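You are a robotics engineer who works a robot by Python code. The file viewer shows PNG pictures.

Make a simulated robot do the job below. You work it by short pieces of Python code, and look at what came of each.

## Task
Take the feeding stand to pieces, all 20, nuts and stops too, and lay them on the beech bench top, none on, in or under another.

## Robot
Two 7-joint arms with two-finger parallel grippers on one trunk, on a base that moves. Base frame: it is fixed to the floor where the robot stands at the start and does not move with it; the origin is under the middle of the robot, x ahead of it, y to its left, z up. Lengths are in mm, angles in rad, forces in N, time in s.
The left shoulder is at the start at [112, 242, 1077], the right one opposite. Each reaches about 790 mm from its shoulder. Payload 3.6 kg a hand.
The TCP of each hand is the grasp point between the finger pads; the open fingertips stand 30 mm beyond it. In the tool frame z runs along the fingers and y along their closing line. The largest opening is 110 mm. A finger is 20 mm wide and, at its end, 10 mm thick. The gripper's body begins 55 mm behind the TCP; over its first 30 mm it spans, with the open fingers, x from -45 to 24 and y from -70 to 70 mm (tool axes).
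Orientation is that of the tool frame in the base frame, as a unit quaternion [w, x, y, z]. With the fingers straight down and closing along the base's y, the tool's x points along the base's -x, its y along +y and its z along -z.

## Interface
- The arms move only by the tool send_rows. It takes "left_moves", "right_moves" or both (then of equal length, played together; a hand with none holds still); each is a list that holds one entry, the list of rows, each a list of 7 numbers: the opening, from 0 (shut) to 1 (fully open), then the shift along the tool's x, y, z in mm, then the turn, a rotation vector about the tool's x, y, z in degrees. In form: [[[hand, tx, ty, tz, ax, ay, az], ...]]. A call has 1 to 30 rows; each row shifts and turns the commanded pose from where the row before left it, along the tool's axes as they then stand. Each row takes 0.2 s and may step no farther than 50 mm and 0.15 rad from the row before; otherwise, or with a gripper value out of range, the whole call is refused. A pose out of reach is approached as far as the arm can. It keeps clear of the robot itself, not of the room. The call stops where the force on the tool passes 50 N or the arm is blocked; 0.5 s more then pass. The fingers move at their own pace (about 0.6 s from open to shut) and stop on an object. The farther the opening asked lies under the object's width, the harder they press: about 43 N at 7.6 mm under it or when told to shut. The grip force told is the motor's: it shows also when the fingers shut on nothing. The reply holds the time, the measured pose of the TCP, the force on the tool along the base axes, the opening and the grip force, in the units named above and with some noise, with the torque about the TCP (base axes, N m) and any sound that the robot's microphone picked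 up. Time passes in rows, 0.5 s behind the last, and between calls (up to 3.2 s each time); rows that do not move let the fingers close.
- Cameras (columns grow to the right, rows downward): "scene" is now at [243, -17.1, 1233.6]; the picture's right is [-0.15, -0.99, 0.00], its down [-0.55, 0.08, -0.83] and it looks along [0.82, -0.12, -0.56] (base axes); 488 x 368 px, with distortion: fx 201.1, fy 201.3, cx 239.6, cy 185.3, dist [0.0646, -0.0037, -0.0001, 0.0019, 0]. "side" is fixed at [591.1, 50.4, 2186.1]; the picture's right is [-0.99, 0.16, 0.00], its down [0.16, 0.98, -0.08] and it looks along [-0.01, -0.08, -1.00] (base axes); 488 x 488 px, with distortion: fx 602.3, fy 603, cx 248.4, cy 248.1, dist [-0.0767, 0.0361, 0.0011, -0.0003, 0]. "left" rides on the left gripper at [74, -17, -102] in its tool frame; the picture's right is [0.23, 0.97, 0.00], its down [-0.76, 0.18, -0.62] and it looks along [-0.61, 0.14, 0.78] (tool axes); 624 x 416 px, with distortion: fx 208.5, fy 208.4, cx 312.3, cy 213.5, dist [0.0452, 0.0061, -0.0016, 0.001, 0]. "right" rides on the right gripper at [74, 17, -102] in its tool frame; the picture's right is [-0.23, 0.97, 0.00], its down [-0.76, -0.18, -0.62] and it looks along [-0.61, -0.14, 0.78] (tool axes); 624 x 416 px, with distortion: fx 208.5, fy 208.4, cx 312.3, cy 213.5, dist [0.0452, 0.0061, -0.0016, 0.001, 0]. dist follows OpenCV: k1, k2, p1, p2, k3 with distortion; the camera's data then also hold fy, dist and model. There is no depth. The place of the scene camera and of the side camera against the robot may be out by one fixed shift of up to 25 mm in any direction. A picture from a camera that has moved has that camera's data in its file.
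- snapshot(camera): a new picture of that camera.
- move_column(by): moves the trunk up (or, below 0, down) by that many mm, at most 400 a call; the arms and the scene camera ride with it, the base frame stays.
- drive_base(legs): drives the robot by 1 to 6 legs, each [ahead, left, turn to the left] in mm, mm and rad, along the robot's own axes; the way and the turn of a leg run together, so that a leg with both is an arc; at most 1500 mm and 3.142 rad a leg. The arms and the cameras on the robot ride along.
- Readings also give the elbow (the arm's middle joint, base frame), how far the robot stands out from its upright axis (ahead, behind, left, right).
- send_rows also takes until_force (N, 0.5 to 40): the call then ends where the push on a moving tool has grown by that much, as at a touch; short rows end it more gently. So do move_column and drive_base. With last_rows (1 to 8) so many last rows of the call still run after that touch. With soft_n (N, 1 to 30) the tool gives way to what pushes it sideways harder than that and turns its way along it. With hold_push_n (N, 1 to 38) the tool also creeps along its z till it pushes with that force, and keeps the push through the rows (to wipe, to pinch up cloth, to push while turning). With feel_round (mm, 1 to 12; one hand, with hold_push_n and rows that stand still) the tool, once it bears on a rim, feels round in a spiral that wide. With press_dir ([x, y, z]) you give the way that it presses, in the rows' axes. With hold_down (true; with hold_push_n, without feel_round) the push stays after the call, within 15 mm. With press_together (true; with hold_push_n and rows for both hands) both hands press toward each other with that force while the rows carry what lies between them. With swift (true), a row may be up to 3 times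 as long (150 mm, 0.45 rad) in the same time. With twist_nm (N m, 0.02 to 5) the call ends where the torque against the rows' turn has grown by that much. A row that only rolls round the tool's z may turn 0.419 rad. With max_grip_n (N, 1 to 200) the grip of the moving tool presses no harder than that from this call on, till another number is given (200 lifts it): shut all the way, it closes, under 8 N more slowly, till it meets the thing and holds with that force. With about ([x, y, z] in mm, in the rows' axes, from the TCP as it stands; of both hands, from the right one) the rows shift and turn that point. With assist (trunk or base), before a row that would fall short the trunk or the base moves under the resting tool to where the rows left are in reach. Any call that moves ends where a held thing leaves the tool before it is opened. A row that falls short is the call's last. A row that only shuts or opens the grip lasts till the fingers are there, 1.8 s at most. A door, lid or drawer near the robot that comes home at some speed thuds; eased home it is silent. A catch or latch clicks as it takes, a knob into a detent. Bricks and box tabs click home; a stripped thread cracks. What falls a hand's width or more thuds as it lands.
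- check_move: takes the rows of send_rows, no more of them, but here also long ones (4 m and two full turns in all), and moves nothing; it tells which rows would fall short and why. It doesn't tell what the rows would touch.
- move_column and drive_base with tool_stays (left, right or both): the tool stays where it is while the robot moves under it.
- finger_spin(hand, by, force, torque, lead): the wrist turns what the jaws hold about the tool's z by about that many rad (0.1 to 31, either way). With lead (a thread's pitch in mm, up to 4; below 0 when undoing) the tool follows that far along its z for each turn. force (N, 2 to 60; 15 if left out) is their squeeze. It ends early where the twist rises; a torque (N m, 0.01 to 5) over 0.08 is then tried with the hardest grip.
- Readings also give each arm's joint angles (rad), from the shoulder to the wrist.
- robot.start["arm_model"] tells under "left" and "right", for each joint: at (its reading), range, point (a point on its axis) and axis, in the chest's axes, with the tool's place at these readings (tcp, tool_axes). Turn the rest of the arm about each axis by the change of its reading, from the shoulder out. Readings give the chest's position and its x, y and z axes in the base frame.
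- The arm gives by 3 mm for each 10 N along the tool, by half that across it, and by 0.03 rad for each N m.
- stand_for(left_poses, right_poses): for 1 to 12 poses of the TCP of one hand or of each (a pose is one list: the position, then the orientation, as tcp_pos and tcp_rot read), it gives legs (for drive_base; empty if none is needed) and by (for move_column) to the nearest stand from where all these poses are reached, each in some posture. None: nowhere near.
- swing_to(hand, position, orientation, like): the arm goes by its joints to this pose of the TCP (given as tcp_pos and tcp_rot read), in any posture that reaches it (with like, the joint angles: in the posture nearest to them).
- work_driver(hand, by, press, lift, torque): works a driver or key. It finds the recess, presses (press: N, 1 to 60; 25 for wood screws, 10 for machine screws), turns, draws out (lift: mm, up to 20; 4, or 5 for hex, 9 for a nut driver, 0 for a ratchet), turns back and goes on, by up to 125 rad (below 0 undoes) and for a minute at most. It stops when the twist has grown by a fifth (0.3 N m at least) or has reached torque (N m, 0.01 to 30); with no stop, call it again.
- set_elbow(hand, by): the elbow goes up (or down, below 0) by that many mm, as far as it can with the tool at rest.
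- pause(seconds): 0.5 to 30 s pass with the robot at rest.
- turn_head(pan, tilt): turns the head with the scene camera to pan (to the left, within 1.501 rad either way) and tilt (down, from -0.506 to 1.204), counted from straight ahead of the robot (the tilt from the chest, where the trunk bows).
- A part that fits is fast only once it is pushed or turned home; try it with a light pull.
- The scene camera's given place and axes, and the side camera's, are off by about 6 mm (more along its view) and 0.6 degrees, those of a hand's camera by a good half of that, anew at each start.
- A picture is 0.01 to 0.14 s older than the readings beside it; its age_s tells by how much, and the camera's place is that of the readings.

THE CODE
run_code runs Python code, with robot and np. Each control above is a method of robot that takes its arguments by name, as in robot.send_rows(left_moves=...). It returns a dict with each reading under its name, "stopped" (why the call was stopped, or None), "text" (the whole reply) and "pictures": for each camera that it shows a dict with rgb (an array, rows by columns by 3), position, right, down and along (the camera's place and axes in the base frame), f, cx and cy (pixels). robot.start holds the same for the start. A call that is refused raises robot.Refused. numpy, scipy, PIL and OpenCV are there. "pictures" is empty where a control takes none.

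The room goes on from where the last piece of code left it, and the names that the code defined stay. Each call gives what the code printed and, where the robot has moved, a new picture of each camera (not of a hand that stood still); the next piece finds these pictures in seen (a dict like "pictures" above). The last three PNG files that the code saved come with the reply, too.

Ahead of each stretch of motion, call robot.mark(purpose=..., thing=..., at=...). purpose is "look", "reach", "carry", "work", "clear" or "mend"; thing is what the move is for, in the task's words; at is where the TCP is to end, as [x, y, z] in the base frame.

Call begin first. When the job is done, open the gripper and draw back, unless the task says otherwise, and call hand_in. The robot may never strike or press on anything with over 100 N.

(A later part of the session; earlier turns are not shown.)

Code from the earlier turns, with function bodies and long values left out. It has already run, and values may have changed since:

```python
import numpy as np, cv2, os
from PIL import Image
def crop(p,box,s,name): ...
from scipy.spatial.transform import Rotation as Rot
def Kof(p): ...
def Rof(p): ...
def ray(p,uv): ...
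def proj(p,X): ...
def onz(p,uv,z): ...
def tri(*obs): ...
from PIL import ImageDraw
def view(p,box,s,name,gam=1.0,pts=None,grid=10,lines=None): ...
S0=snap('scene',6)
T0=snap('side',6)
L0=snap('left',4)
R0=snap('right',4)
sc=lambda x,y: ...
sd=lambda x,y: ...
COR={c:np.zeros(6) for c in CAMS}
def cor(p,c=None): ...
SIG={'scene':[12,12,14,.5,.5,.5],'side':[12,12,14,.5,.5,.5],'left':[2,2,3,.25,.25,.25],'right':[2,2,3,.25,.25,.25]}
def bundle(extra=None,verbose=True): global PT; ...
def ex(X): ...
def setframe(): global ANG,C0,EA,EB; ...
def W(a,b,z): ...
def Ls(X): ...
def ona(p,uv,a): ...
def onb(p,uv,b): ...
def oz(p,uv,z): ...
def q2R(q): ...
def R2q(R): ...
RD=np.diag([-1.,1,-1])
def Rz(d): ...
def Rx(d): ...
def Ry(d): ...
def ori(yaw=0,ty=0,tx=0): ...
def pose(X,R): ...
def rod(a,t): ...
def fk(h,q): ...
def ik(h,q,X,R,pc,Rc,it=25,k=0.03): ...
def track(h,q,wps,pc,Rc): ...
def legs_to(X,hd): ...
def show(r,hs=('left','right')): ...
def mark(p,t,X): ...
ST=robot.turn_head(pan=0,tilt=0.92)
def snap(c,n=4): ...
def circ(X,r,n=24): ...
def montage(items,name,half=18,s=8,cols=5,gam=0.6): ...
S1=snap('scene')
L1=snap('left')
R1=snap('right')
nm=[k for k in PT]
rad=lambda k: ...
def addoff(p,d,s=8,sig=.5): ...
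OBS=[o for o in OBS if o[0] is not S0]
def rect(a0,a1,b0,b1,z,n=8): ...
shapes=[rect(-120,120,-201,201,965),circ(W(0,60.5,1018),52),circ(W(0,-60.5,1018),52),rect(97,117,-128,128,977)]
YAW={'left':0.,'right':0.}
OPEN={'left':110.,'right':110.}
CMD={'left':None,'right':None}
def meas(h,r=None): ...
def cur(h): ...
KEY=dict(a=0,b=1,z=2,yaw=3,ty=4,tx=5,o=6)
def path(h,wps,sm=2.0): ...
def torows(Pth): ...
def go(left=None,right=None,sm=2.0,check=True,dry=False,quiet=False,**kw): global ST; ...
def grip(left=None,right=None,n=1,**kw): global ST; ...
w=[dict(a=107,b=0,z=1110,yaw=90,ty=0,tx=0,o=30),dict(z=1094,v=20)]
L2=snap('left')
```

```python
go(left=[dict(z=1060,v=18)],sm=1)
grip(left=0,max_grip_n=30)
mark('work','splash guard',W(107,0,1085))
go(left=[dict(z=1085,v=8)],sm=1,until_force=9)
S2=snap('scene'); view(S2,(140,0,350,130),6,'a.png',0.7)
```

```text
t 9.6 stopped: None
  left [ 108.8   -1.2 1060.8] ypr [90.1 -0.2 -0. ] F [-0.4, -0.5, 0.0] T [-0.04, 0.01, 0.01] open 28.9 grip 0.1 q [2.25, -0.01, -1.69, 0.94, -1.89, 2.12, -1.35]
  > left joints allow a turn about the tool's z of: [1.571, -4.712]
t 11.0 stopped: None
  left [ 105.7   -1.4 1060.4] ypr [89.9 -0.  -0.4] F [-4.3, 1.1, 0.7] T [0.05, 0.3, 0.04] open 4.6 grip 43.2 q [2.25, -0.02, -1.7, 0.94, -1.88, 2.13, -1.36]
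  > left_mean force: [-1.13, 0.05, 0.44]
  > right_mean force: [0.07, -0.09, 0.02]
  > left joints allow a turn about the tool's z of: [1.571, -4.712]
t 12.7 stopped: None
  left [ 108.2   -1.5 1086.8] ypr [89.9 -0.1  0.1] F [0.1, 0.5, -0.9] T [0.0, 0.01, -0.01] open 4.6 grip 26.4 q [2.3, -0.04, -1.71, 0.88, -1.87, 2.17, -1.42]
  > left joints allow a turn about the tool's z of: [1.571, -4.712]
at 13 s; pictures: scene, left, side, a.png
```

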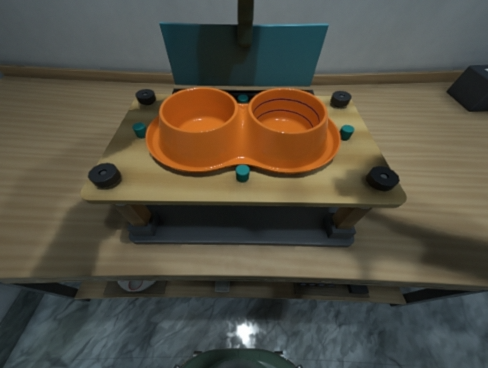

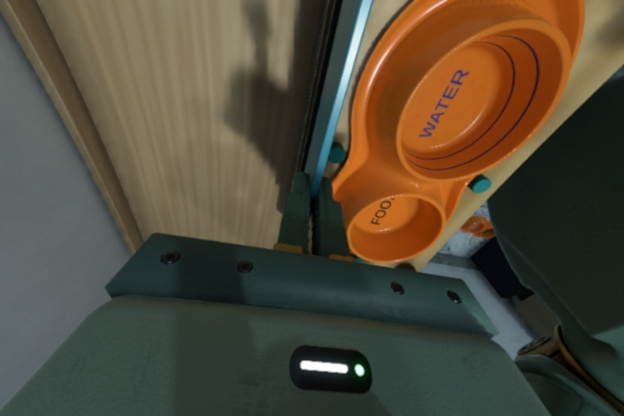

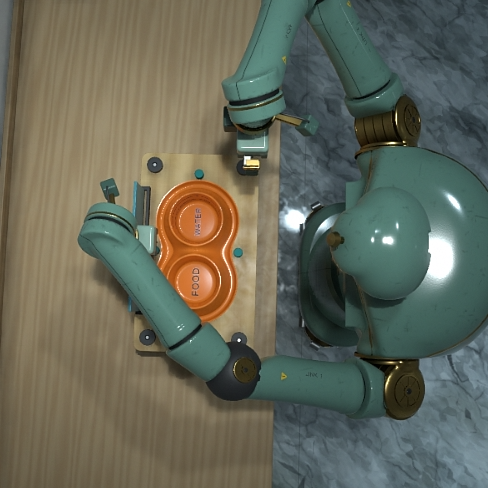

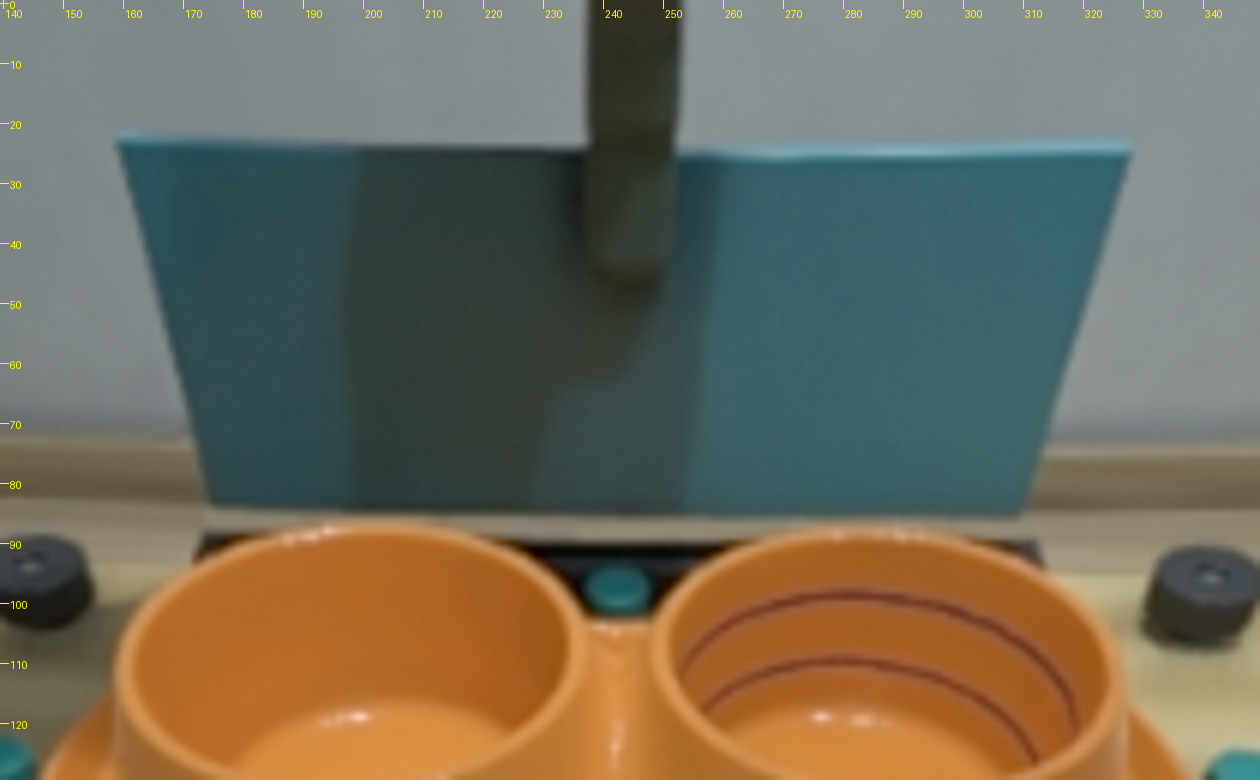

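```python
print('guard',ona(S2,(244,85.3),106),ona(S2,(220,24.5),106),'tip',ona(S2,(244,46.5),96))
for z in (815,820,825): print(z,oz(T0,(283,20),z)[0],oz(T0,(272.5,470),z)[0],oz(R0,(200,148),z)[0],oz(R0,(47,151.5),z),oz(R1,(11,119.5),z),oz(L0,(499,235),z))
wl=[dict(z=1100,b=25,v=25),dict(a=130,b=340,z=1075,tx=35),dict(a=290,b=365,z=915,tx=61),dict(a=295,z=884,v=16)]
wr=[dict(t=6),dict(a=0,b=0,z=1100,yaw=-0.0,ty=0,tx=0,o=56,v=28),dict(z=1062,v=20)]
go(wl,wr,dry=True)
mark('carry','splash guard',W(295,365,867))
go(wl,wr)
```

```text
guard [106.   -2.2 996.1] [ 106.    34.1 1079.5] tip [  96.    -0.5 1057.5]
815 -170.69702351496738 -171.36125000111798 -172.50516905052288 [-169.4 -779.8  815. ] [-169.6 -783.8  815. ] [-166.   775.4  815. ]
820 -170.44652459866072 -171.1083091453369 -174.35496702568125 [-171.3 -773.5  820. ] [-169.7 -777.3  820. ] [-168.1  768.   820. ]
825 -170.196025682354 -170.85536828955577 -176.2047650008396 [-173.1 -767.2  825. ] [-169.7 -770.8  825. ] [-170.2  760.5  825. ]
19 rows; every row is in reach
t 17.8 stopped: None
  left [295.8 364.8 885.5] ypr [90.1  0.  61.1] F [0.1, 0.3, -0.9] T [0.01, 0.01, 0.03] open 4.6 grip 26.5 q [1.6, 0.83, -1.5, 1.27, -2.65, 0.63, -0.79]
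  right [  -1.2   -0.6 1061. ] ypr [-0.1  0.2  0. ] F [-0.4, -0.1, 0.5] T [0.01, -0.03, -0.05] open 54.7 grip 0.0 q [2.23, 0.22, -1.5, 1.57, -1.91, 2.13, -2.47]
  > left joints allow a turn about the tool's z of: [3.142, -4.538]
  > right joints allow a turn about the tool's z of: [5.934, -0.524]
at 18 s; pictures: scene, right, left, side
```

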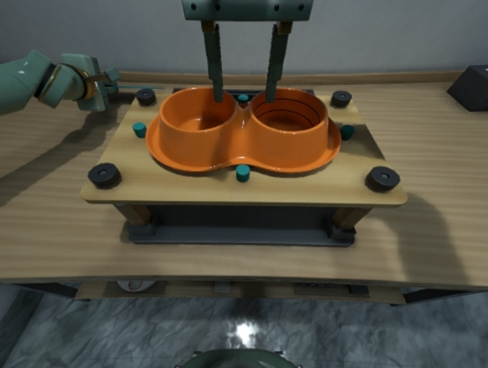

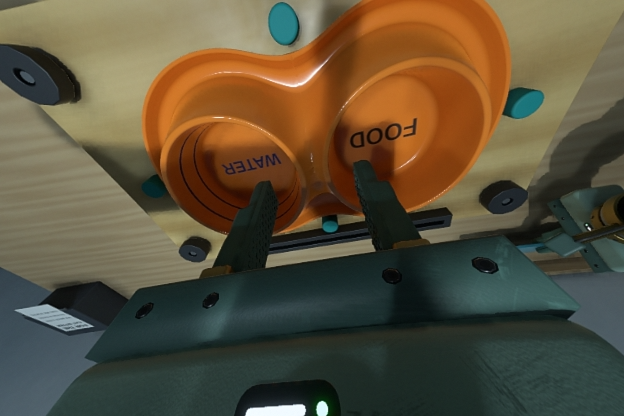

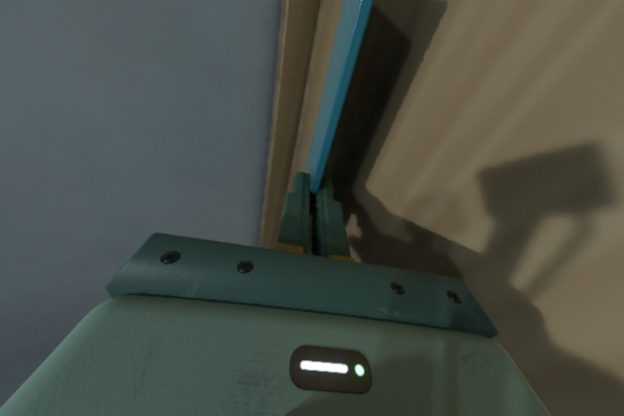

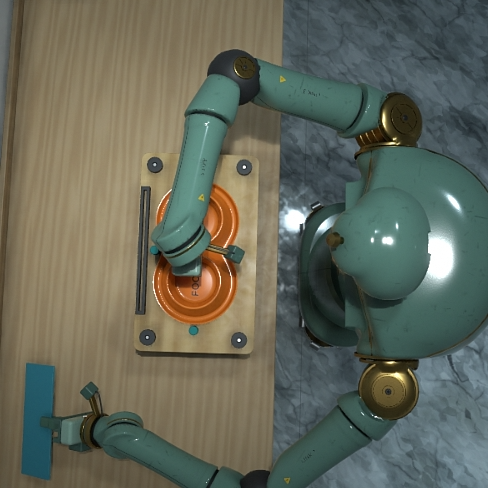

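```python
go(left=[dict(z=858,v=3.5)],sm=0.5,until_force=2.5)
S=snap('scene'); view(S,(0,30,160,150),7,'a.png',0.6)
```

```text
t 19.8 stopped: stopped in row 8 (left hand): the force on the tool changed by as much as was asked; the commanded pose now lies on the row's line, as far along as the tool got
  left [295.7 364.3 866.4] ypr [90.1  0.  61.1] F [-0.2, 0.6, -0.3] T [0.0, 0.04, 0.02] open 4.6 grip 26.3 q [1.55, 0.81, -1.49, 1.24, -2.68, 0.59, -0.76]
  > left joints allow a turn about the tool's z of: [2.967, -4.538]
  > stopped in row 8 (left hand): the force on the tool changed by as much as was asked; the commanded pose now lies on the row's line, as far along as the tool got
at 20 s; pictures: scene, left, side, a.png
```

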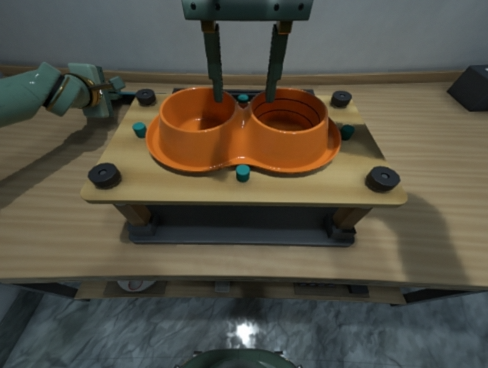

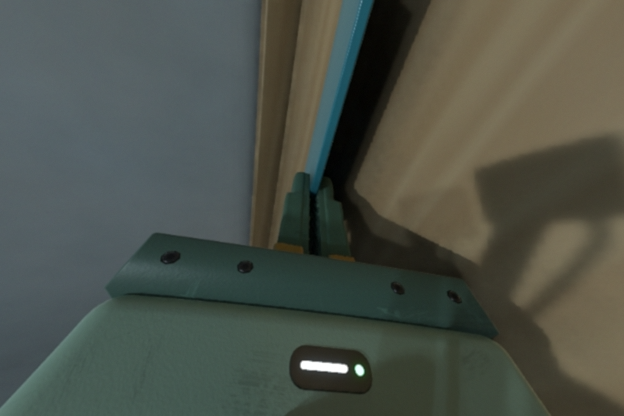

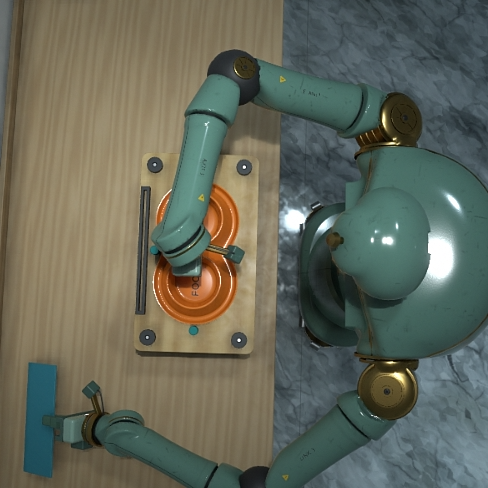

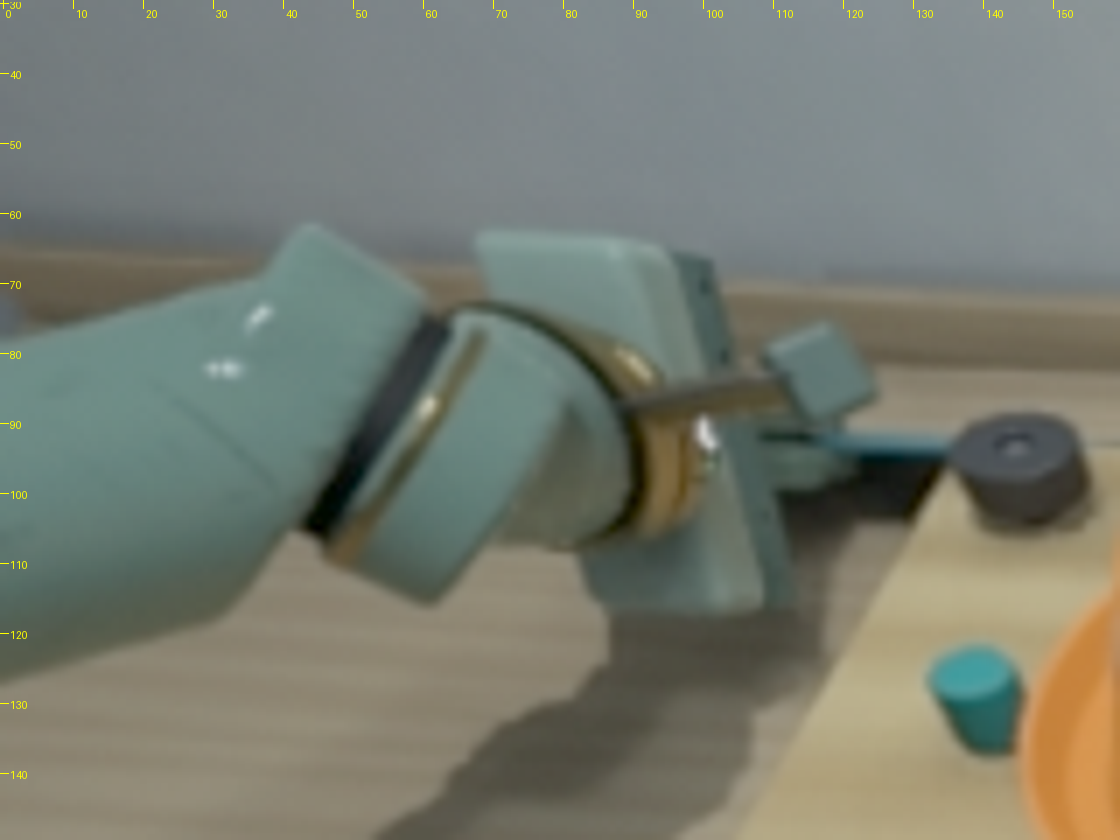

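```python
ZB=820.5
mark('clear','splash guard',W(215,350,915))
go(left=[dict(o=18,t=2),dict(o=36,t=2,z=867),dict(a=275,tx=45,z=867.5,v=6),dict(a=250,tx=35,z=870,v=12),dict(a=215,b=350,z=915,tx=20,ty=0,yaw=90,v=25)])
mark('reach','bowl',W(0,0,1028))
go(right=[dict(a=0.5,z=1028,v=16)],sm=1)
grip(right=0,max_grip_n=35)
```

```text
t 23.5 stopped: None
  left [215.6 348.7 916. ] ypr [90.   0.2 20.2] F [0.0, -0.2, 0.5] T [-0.01, -0.01, -0.03] open 36.2 grip 0.0 q [1.96, 0.77, -1.74, 1.22, -2.02, 1.44, -1.52]
  > left joints allow a turn about the tool's z of: [1.396, -4.887]
t 24.6 stopped: None
  right [  -0.1    0.2 1026.8] ypr [-0.1  0.2  0.1] F [0.5, -0.7, -0.3] T [0.02, 0.0, -0.03] open 54.7 grip 0.0 q [2.16, 0.23, -1.52, 1.63, -1.93, 2.06, -2.4]
  > right joints allow a turn about the tool's z of: [5.934, -0.524]
t 25.8 stopped: None
  right [   0.1    0.2 1026.6] ypr [-0.1  0.3  0. ] F [-0.1, -0.1, 0.0] T [0.03, 0.01, -0.01] open 33.8 grip 33.1 q [2.16, 0.23, -1.52, 1.62, -1.93, 2.06, -2.4]
  > left_mean force: [0.02, 0.04, 0.09]
  > right_mean force: [0.06, 0.46, -0.05]
  > right joints allow a turn about the tool's z of: [5.934, -0.524]
at 26 s; pictures: scene, right, left, side
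```

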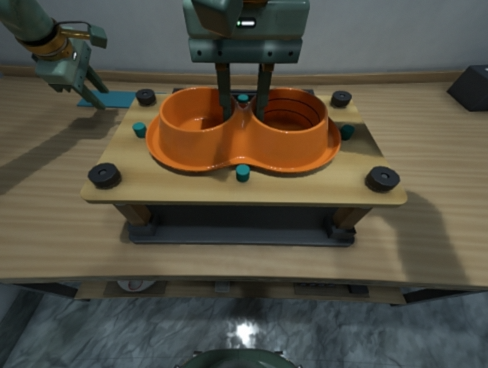

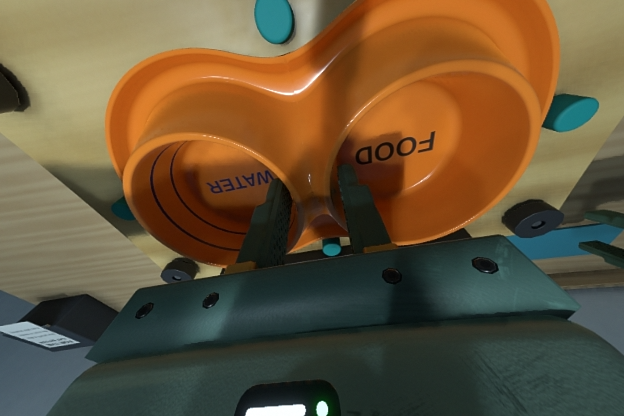

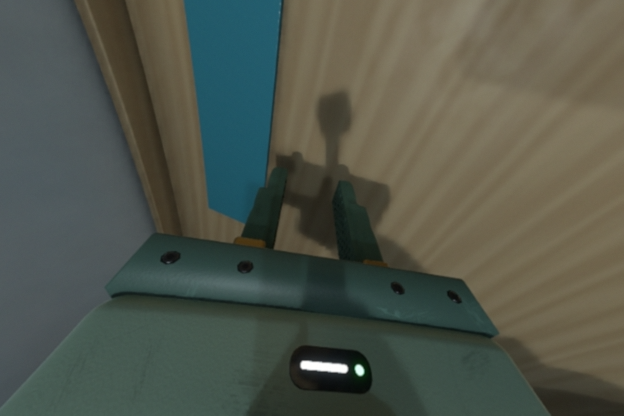

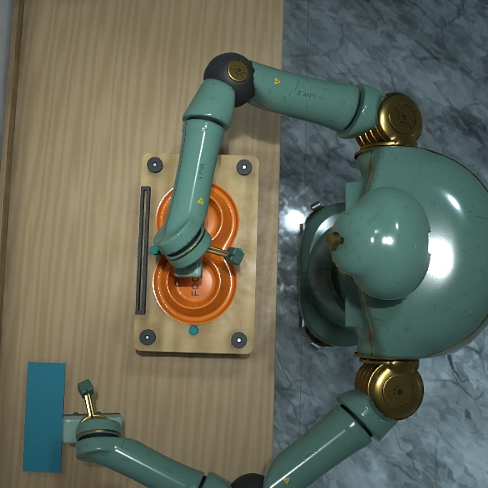

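```python
mark('carry','bowl',W(10,-580,880))
go(right=[dict(z=1040,v=5),dict(z=1072,v=12)],sm=1,until_force=10)
```

```text
t 28.3 stopped: None
  right [  -2.4   -0.4 1071. ] ypr [-0.1  0.3  0. ] F [0.3, 0.9, -0.5] T [0.02, 0.0, -0.03] open 33.8 grip 33.4 q [2.26, 0.22, -1.52, 1.55, -1.88, 2.13, -2.49]
  > right joints allow a turn about the tool's z of: [5.934, -0.524]
at 28 s; pictures: scene, right, side
```

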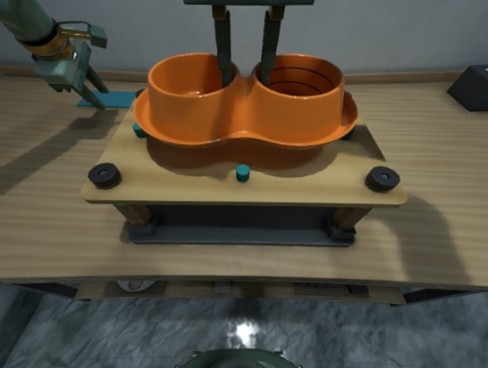

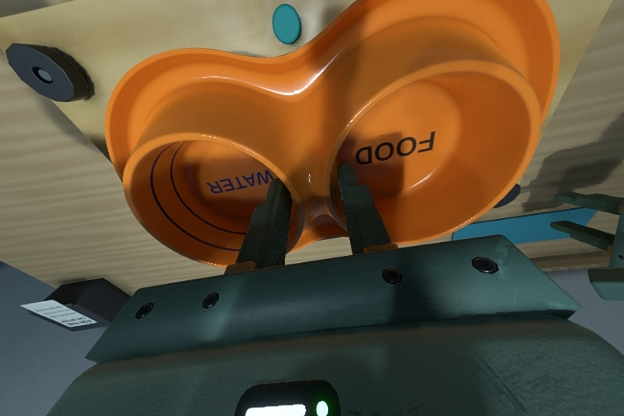

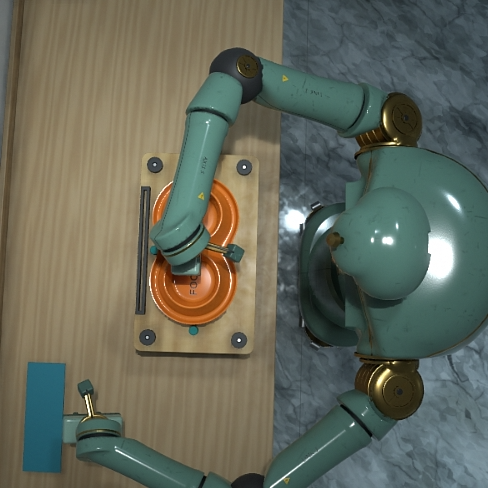

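```python
wr=[dict(a=10,b=-370,z=1072,yaw=-75,v=32),dict(a=20,b=-575,z=925,yaw=-90,v=32),dict(b=-580,z=892,v=14)]
wl=[dict(t=8),dict(a=130,b=310,z=1035,tx=0,v=30),dict(a=0,b=156,z=1050,o=38,v=30),dict(z=1026,v=12)]
go(wl,wr)
go(right=[dict(z=872,v=3.5)],sm=0.5,until_force=3)
L=snap('left'); montage([(L,'stopL',PT['stopL'],9)],'a.png',half=60,s=7)
```

```text
t 33.5 stopped: None
  left [  -1.   155.1 1025.5] ypr [90.  -0.1 -0.2] F [1.1, 0.6, 0.0] T [-0.02, -0.03, 0.0] open 36.2 grip 0.2 q [2.26, 0.66, -1.65, 1.88, -1.86, 2.02, -1.03]
  right [  18.2 -581.4  891.5] ypr [-90.1   0.1   0.3] F [0.3, 0.5, -1.7] T [0.0, 0.03, 0.01] open 33.8 grip 33.2 q [2.05, 1.37, -1.83, 1.31, -2.11, 1.87, -2.22]
  > left joints allow a turn about the tool's z of: [1.92, -4.538]
  > right joints allow a turn about the tool's z of: [5.236, -0.698]
t 35.3 stopped: stopped in row 7 (right hand): the force on the tool changed by as much as was asked; the commanded pose now lies on the row's line, as far along as the tool got
  right [  18.3 -581.4  877.8] ypr [-90.1   0.3   0. ] F [0.8, 0.5, -0.2] T [-0.05, -0.04, -0.01] open 33.8 grip 32.6 q [2.01, 1.37, -1.83, 1.32, -2.08, 1.82, -2.19]
  > right joints allow a turn about the tool's z of: [5.236, -0.698]
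  > stopped in row 7 (right hand): the force on the tool changed by as much as was asked; the commanded pose now lies on the row's line, as far along as the tool got
at 35 s; pictures: scene, right, left, side, a.png
```

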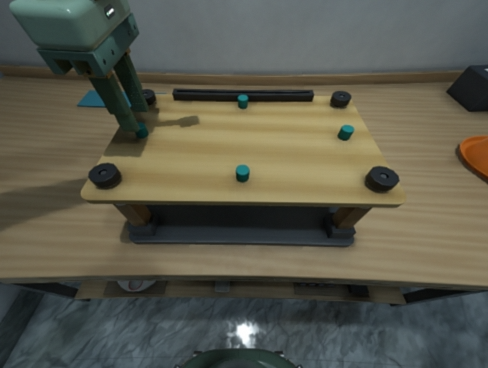

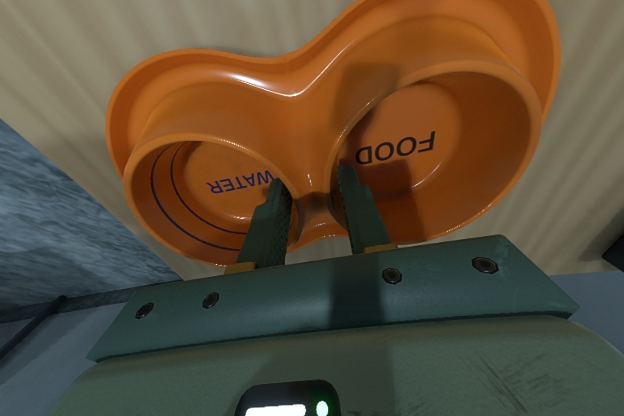

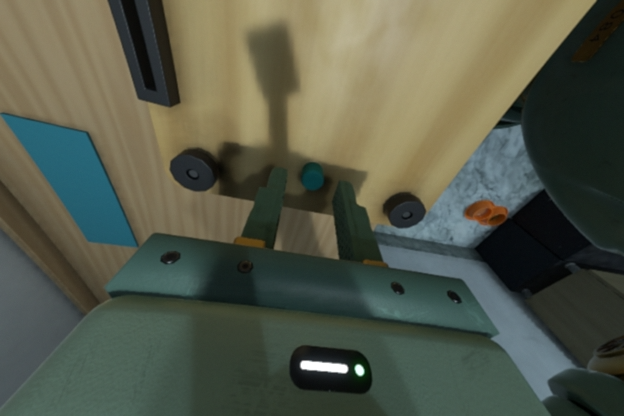

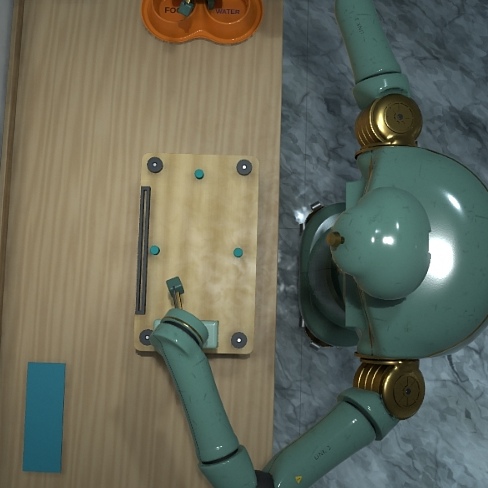

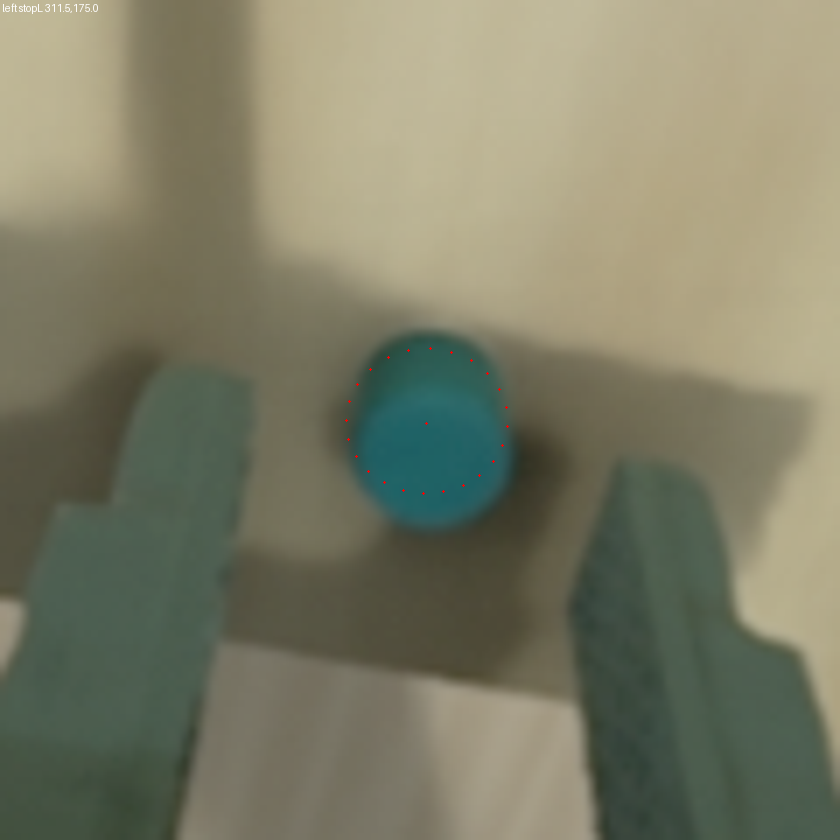

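```python
L3=L; S3=snap('scene'); T3=snap('side')
def toolpt(h,v,r=None): r=r or ST; return np.array(r[h+'_tcp_pos'])+q2R(r[h+'_tcp_rot'])@np.array(v,float)
fp=[toolpt('left',v) for v in ((10,-18.1,30),(10,18.1,30),(-10,18.1,30))]
print(proj(L3,fp),proj(cor(L3),fp))
print('cam in tool',q2R(ST['left_tcp_rot']).T@(L3['position']-np.array(ST['left_tcp_pos'])))
montage([(L3,k,PT[k],rad(k)) for k in ('nutBL','nutFL','stopL')]+[(L2,k,PT[k],rad(k)) for k in ('stopB','stopF')],'a.png',half=32,s=8,cols=3)
montage([(S3,k,PT[k],rad(k)) for k in nm[2:]],'b.png')
```

```text
[[292.1 163.3]
 [342.4 174.1]
 [334.1 196.9]] [[291.7 163.6]
 [340.7 174. ]
 [332.8 196.2]]
cam in tool [  74.1  -18.7 -103.8]
at 35 s; pictures: a.png, b.png
```

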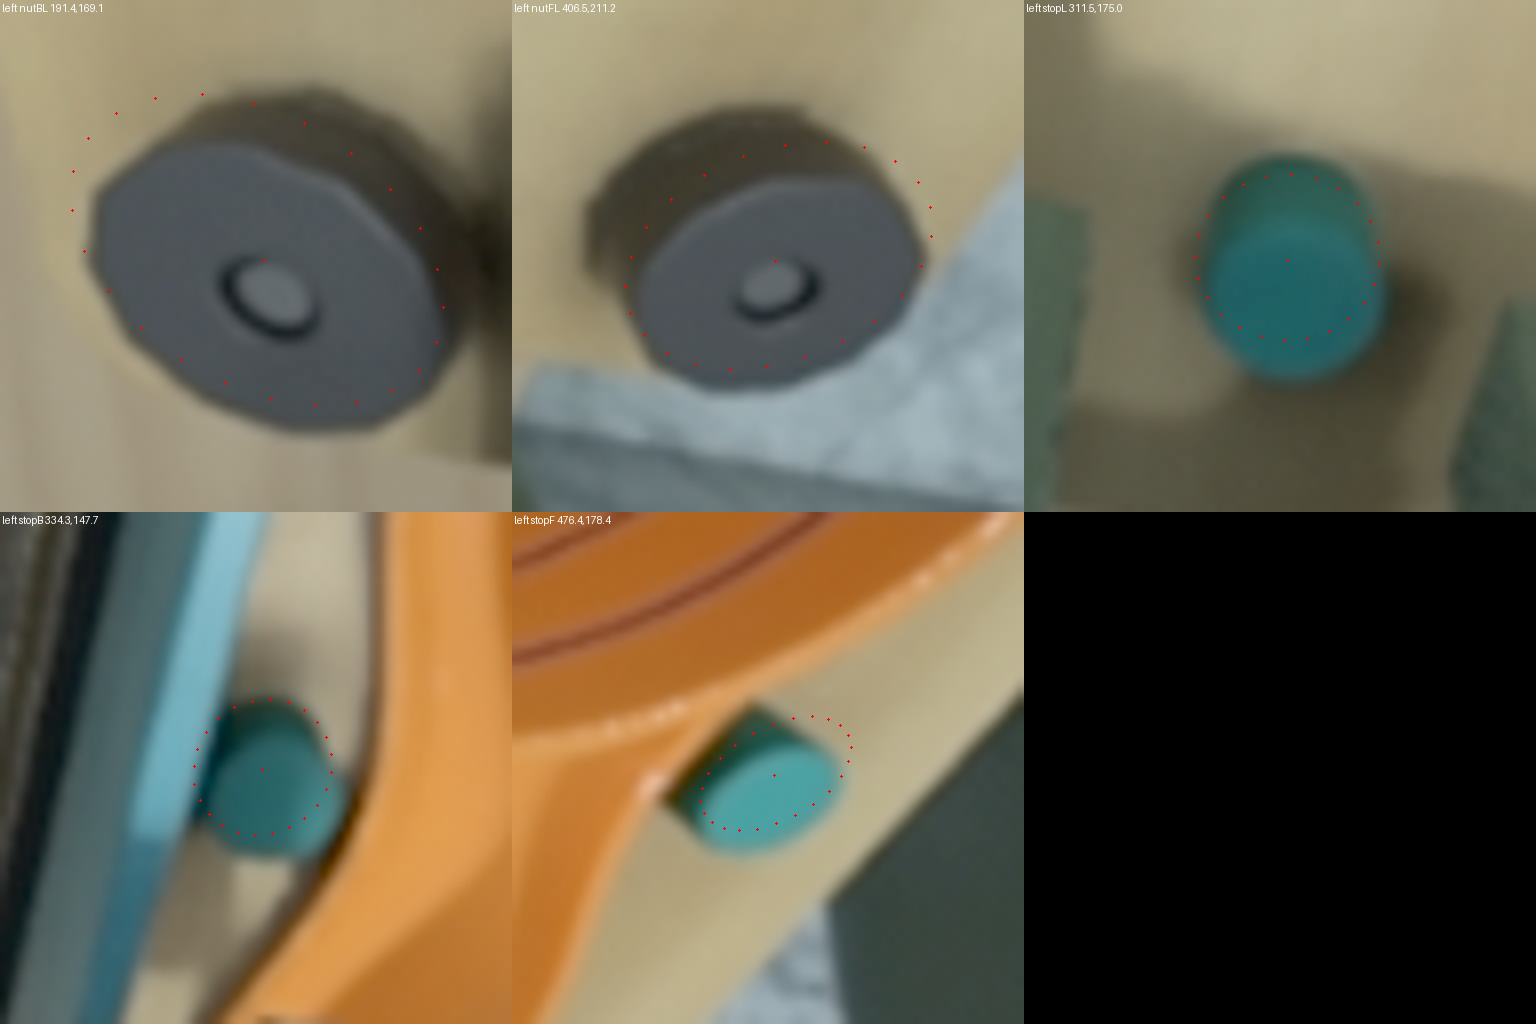

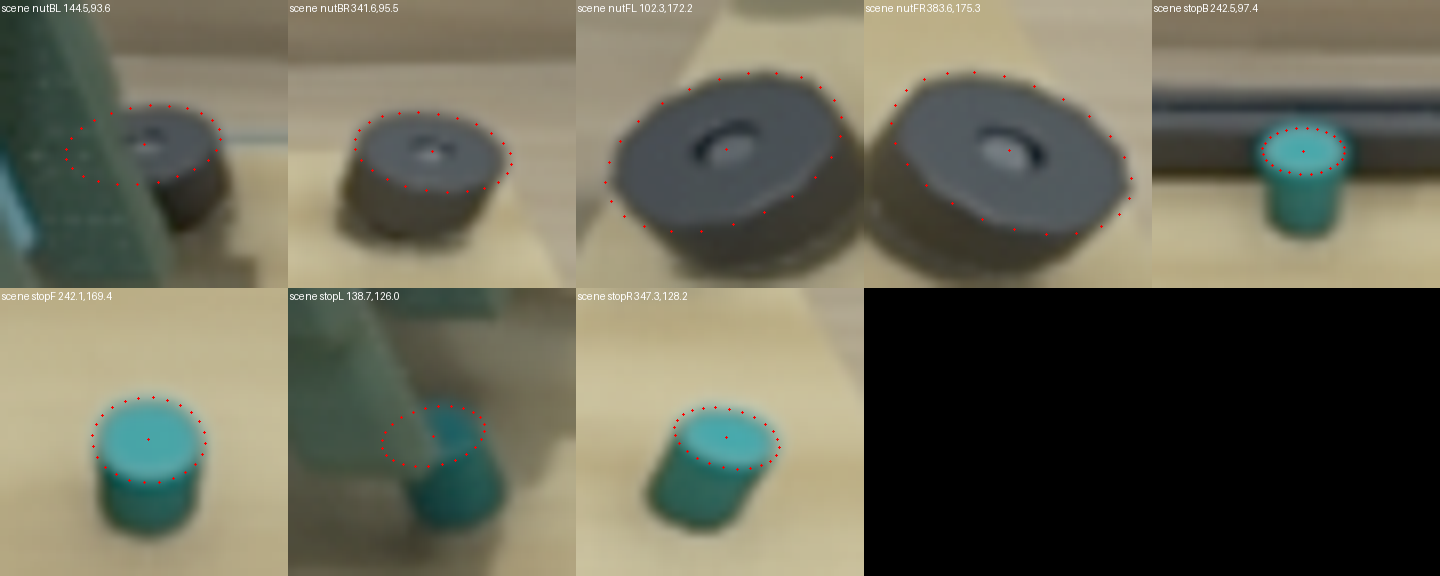

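```python
addoff(L3,dict(nutBL=(7,39),nutFL=(2,28),stopL=(7,40)))
addoff(L2,dict(stopB=(11,26),stopF=(-6,24)))
mark('reach','stop',W(0,-156,1002))
go(right=[dict(o=52,t=2.5),dict(z=935,v=22),dict(a=10,b=-330,z=1050),dict(a=0,b=-156,z=1050,o=38,yaw=-90,ty=0,tx=0),dict(z=1026,v=12)])
R3=snap('right'); STR3=ST
bundle(ex,verbose=False); print(COR)
for k in PT: print(k,Ls(PT[k]))
print(proj(cor(L3),fp))
montage([(R3,k,PT[k],rad(k)) for k in ('nutBR','nutFR','stopR')],'a.png',half=32,s=8,cols=3)
```

```text
t 39.8 stopped: None
  right [  -1.8 -155.  1023.4] ypr [-90.1  -0.1   0.1] F [-0.4, 0.8, -0.7] T [0.05, -0.03, -0.03] open 37.5 grip 0.0 q [2.09, 0.69, -1.44, 1.91, -2.07, 2.22, -1.09]
  > right joints allow a turn about the tool's z of: [4.538, -1.92]
{'scene': array([ 0. , 11.9, 11.9,  0.5, -0.3,  0.2]), 'side': array([ 5.3, -0.3,  9.8,  0.1, -0.2,  0.4]), 'left': array([ 2. , -1.2, -6.7,  0.4,  0.1,  0.1]), 'right': array([ 0.2,  0.7,  2.2,  0.1, -0.1,  0.1])}
guardL [ 104.7  121.1 1056.4]
guardR [ 105.2 -119.1 1056.4]
nutBL [ 88.6 173.3 988.4]
nutBR [  88.1 -171.1  988.4]
nutFL [-92.3 172.9 988.4]
nutFR [ -91.7 -170.8  988.4]
stopB [ 81.2   0.9 989.1]
stopF [-84.7   1.1 989. ]
stopL [ -1.8 156.6 989.1]
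stopR [  -1.7 -154.8  988.9]
[[290.4 165.5]
 [338.6 175.8]
 [331.  197.5]]
at 40 s; pictures: scene, right, side, a.png
```

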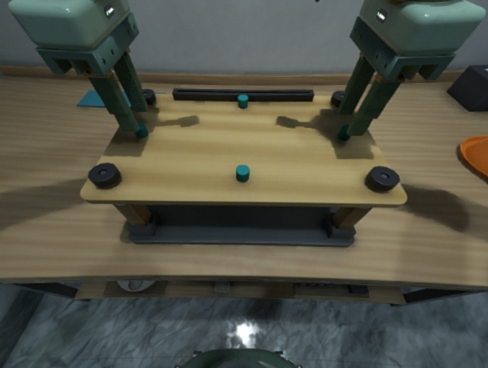

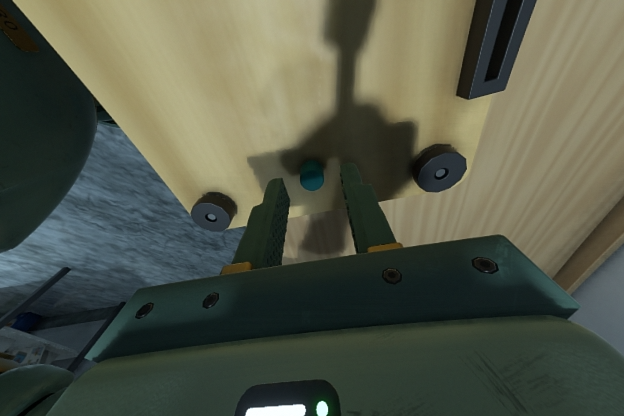

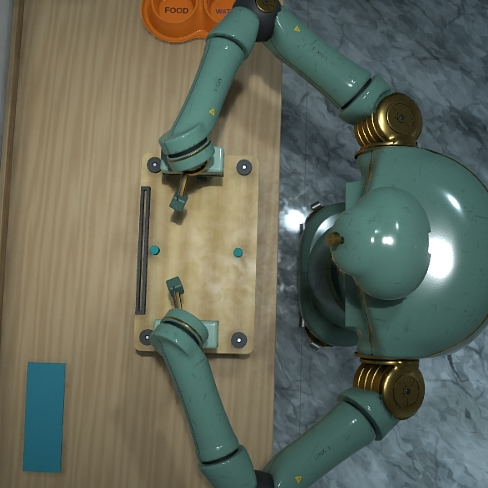

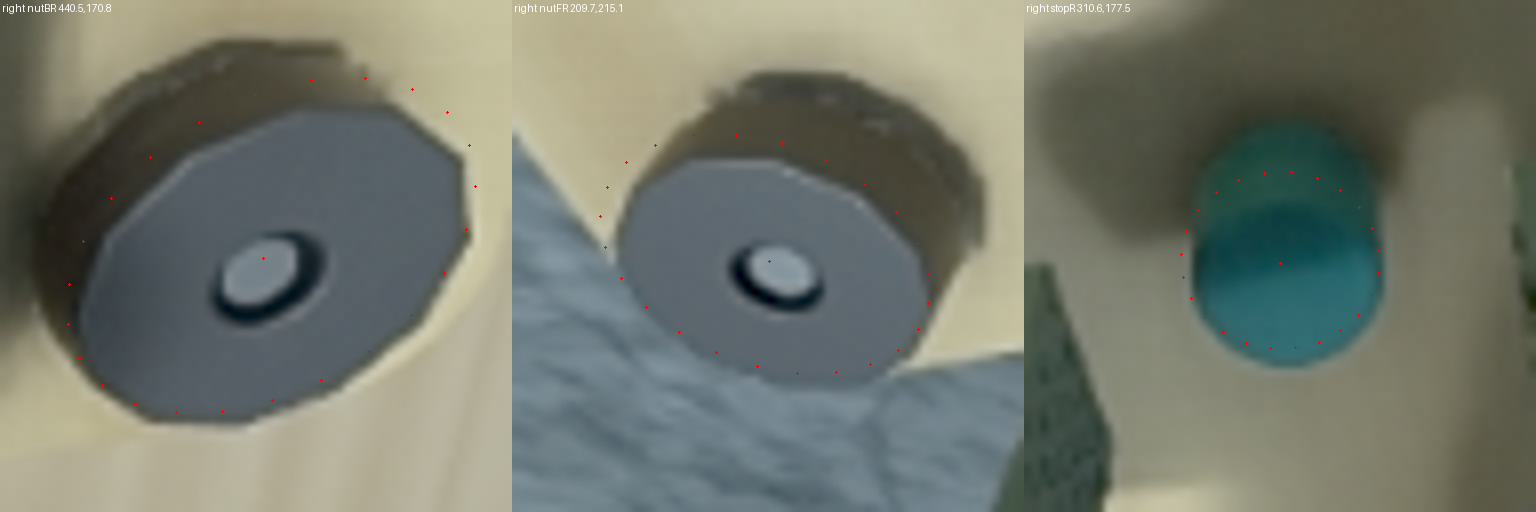

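```python
addoff(R3,dict(nutBR=(6,21),nutFR=(6,17),stopR=(8,23)))
SIG['left']=[3,3,4,.35,.35,.35];SIG['right']=[3,3,4,.35,.35,.35]
bundle(ex)
for k in PT: print(k,Ls(PT[k]))
print(proj(cor(L3),fp))
aF=Ls(PT['stopF'])[0]
print('stop foot',ona(S3,(242,180.8),aF-9),'deck edge',ona(S3,(242,200.8),aF-35.2),ona(S3,(242,205),aF-35.2))
show(ST)
view(R3,(380,0,560,220),6,'a.png',0.6)
```

```text
cost 15.410366167723591 141
scene [0.2, 11.58, 10.63, 0.44, -0.34, 0.15]
side [5.96, -0.25, 7.44, 0.1, -0.14, 0.35]
left [2.31, -0.8, -8.09, 0.45, 0.12, 0.09]
right [-0.71, -0.53, 1.23, 0.29, -0.12, -0.05]
guardL [ 796.7   40.7 1057.6] [0.2, 0.0, 0.4, 0.2]
guardR [ 753.  -195.8 1057.6] [0.1, 0.1, 0.3, 0.5]
nutBL [790.7  94.9 989.5] [0.3, 0.2, 0.6, 0.3, 0.4]
nutBR [ 726.7 -244.   989.5] [0.0, 0.2, 0.1, 0.0, 0.1]
nutFL [612.5 127.8 989.5] [0.3, 0.3, 0.3, 0.1, 0.1, 0.1]
nutFR [ 549.7 -210.4  989.5] [0.1, 0.5, 0.4, 0.5, 0.2, 0.6, 0.0]
stopB [751.7 -73.3 990.2] [0.1, 0.5, 0.3, 0.4]
stopF [588.4 -42.6 990. ] [0.0, 0.6, 1.2, 0.2, 0.4, 0.1, 0.2]
stopL [698.6  95.1 990.1] [0.1, 0.2, 0.3, 0.2, 0.3]
stopR [ 641.3 -211.5  990. ] [0.2, 0.4, 0.2, 0.5, 0.3, 0.5, 0.2]
guardL [ 104.6  120.9 1057.6]
guardR [ 105.  -119.7 1057.6]
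nutBL [ 88.8 173.  989.5]
nutBR [  88.  -171.8  989.5]
nutFL [-92.5 172.7 989.5]
nutFR [ -92.1 -171.3  989.5]
stopB [ 81.2   0.6 990.2]
stopF [-84.9   0.8 990. ]
stopL [ -1.8 156.3 990.1]
stopR [  -1.9 -155.6  990. ]
[[290.5 165.3]
 [338.3 175.5]
 [330.7 197.1]]
stop foot [-93.9   0.7 977.9] deck edge [-120.1    0.5  970.9] [-120.1    0.3  960.8]
t 39.8 stopped: None
  left [  -0.9  155.3 1025.7] ypr [90.  -0.1 -0.2] F [0.5, -0.2, -0.8] T [0.04, 0.0, 0.03] open 36.2 grip 0.0 q [2.26, 0.66, -1.65, 1.88, -1.86, 2.02, -1.03]
  right [  -1.8 -155.  1023.4] ypr [-90.1  -0.1   0.1] F [-0.4, 0.8, -0.7] T [0.05, -0.03, -0.03] open 37.5 grip 0.0 q [2.09, 0.69, -1.44, 1.91, -2.07, 2.22, -1.09]
  > right joints allow a turn about the tool's z of: [4.538, -1.92]
at 40 s; pictures: a.png
```

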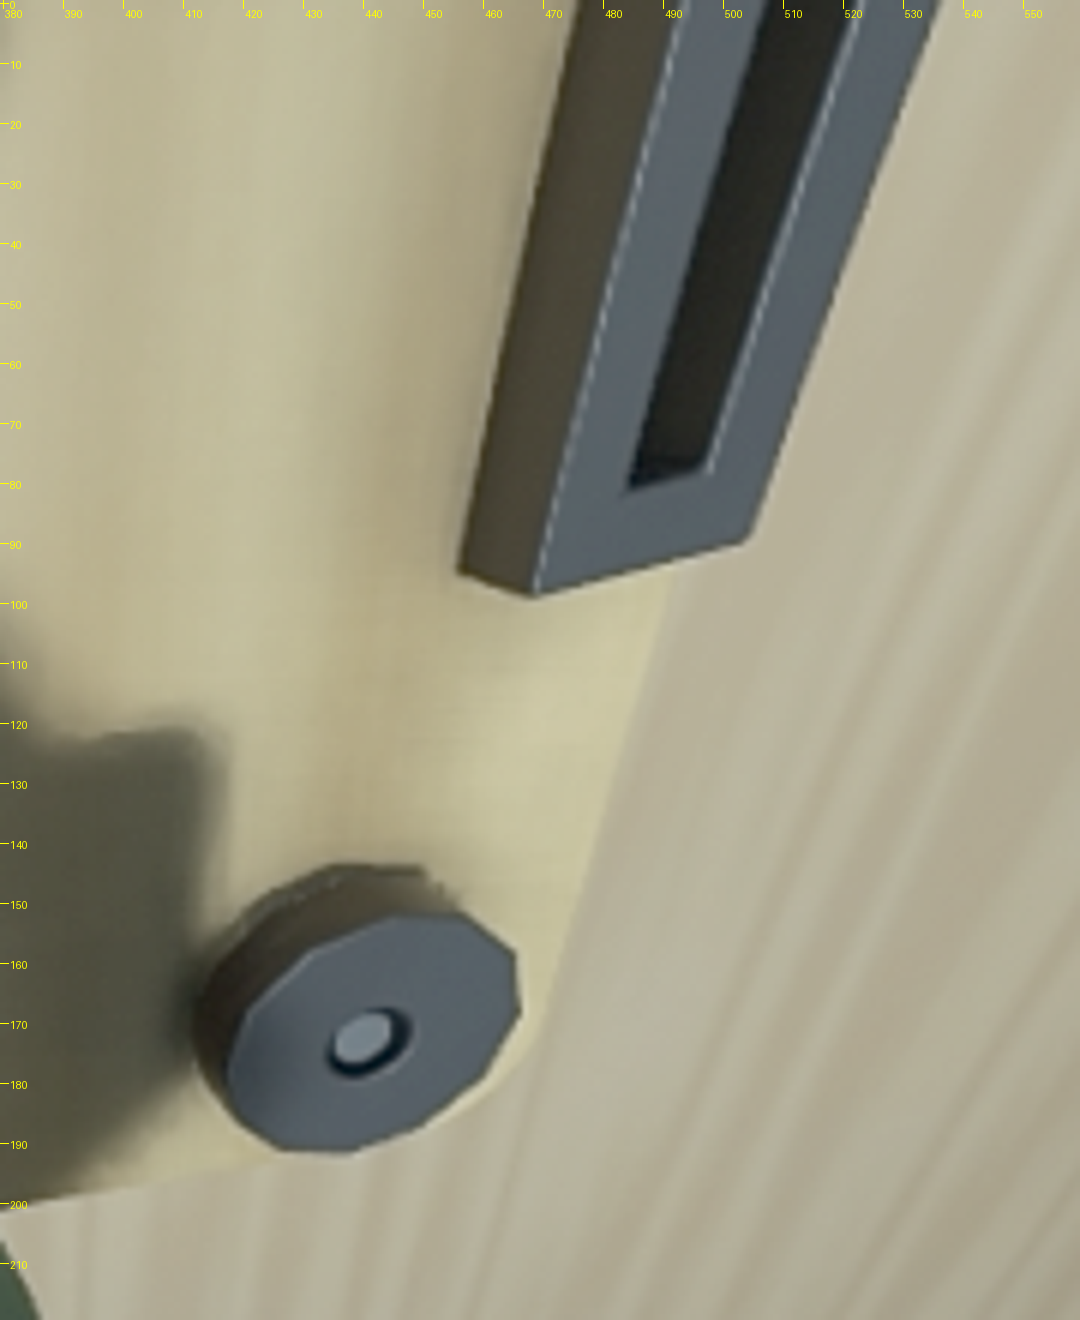

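```python
def sync(*hs):
    for h in hs or ('left','right'):
        m=meas(h)
        if CMD[h] is None: CMD[h]=m
        else: CMD[h][:3]+=0.6*(m[:3]-CMD[h][:3])
sync()
go([dict(a=-1.8,b=156.3,z=1006,v=10)],[dict(a=-1.9,b=-155.6,z=1006,v=10)],sm=1)
grip(0,0,max_grip_n=30)
mark('work','stop',W(-2,-156,1030))
go([dict(z=1012,v=3),dict(z=1030,v=6)],[dict(z=1012,v=3),dict(z=1030,v=6)],sm=0.5,until_force=7)
S=snap('scene'); view(S,(90,70,400,160),5,'a.png',0.6)
```

```text
t 40.6 stopped: None
  left [  -1.5  155.8 1006.1] ypr [90.  -0.1 -0.2] F [0.5, -0.4, 0.1] T [-0.02, 0.03, 0.0] open 36.2 grip 0.0 q [2.22, 0.67, -1.66, 1.92, -1.88, 1.98, -0.99]
  right [  -2.1 -153.  1006. ] ypr [-90.1  -0.1   0.1] F [0.5, 1.1, 0.2] T [0.01, 0.01, -0.01] open 37.5 grip 0.2 q [2.05, 0.7, -1.45, 1.94, -2.08, 2.19, -1.06]
  > left joints allow a turn about the tool's z of: [1.92, -4.538]
  > right joints allow a turn about the tool's z of: [4.538, -1.92]
t 42.0 stopped: None
  left [  -0.4  155.5 1006.7] ypr [90.  -0.1 -0.2] F [-0.8, -0.6, 2.2] T [0.02, 0.0, 0.0] open 16.6 grip 27.9 q [2.22, 0.67, -1.66, 1.91, -1.88, 1.98, -1.0]
  right [  -1.9 -152.5 1006.1] ypr [-90.1  -0.4   0.5] F [-1.0, -1.3, 1.5] T [0.0, 0.01, 0.0] open 16.8 grip 25.7 q [2.06, 0.7, -1.45, 1.93, -2.08, 2.2, -1.06]
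  > left_mean force: [-0.12, 0.26, 0.16]
  > right_mean force: [-0.17, -0.08, 0.52]
  > left joints allow a turn about the tool's z of: [1.92, -4.538]
  > right joints allow a turn about the tool's z of: [4.538, -1.92]
  > heard: pop, pop
t 43.2 stopped: stopped in row 3 (right hand): the force on the tool changed by as much as was asked; the commanded pose now lies on the row's line, as far along as the tool got
  left [  -2.2  155.7 1008.7] ypr [90.  -0.1 -0.1] F [1.1, 0.2, -0.3] T [0.0, -0.01, 0.01] open 16.6 grip 27.5 q [2.22, 0.67, -1.65, 1.91, -1.88, 1.98, -1.0]
  right [  -2.4 -152.6 1006.2] ypr [-90.   -0.4   0.4] F [-0.9, 1.7, -0.8] T [0.0, -0.05, 0.01] open 16.8 grip 25.3 q [2.06, 0.7, -1.45, 1.94, -2.08, 2.19, -1.06]
  > left joints allow a turn about the tool's z of: [1.92, -4.538]
  > right joints allow a turn about the tool's z of: [4.538, -1.92]
  > heard: snap
  > stopped in row 3 (right hand): the force on the tool changed by as much as was asked; the commanded pose now lies on the row's line, as far along as the tool got
at 43 s; pictures: scene, right, left, side, a.png
```

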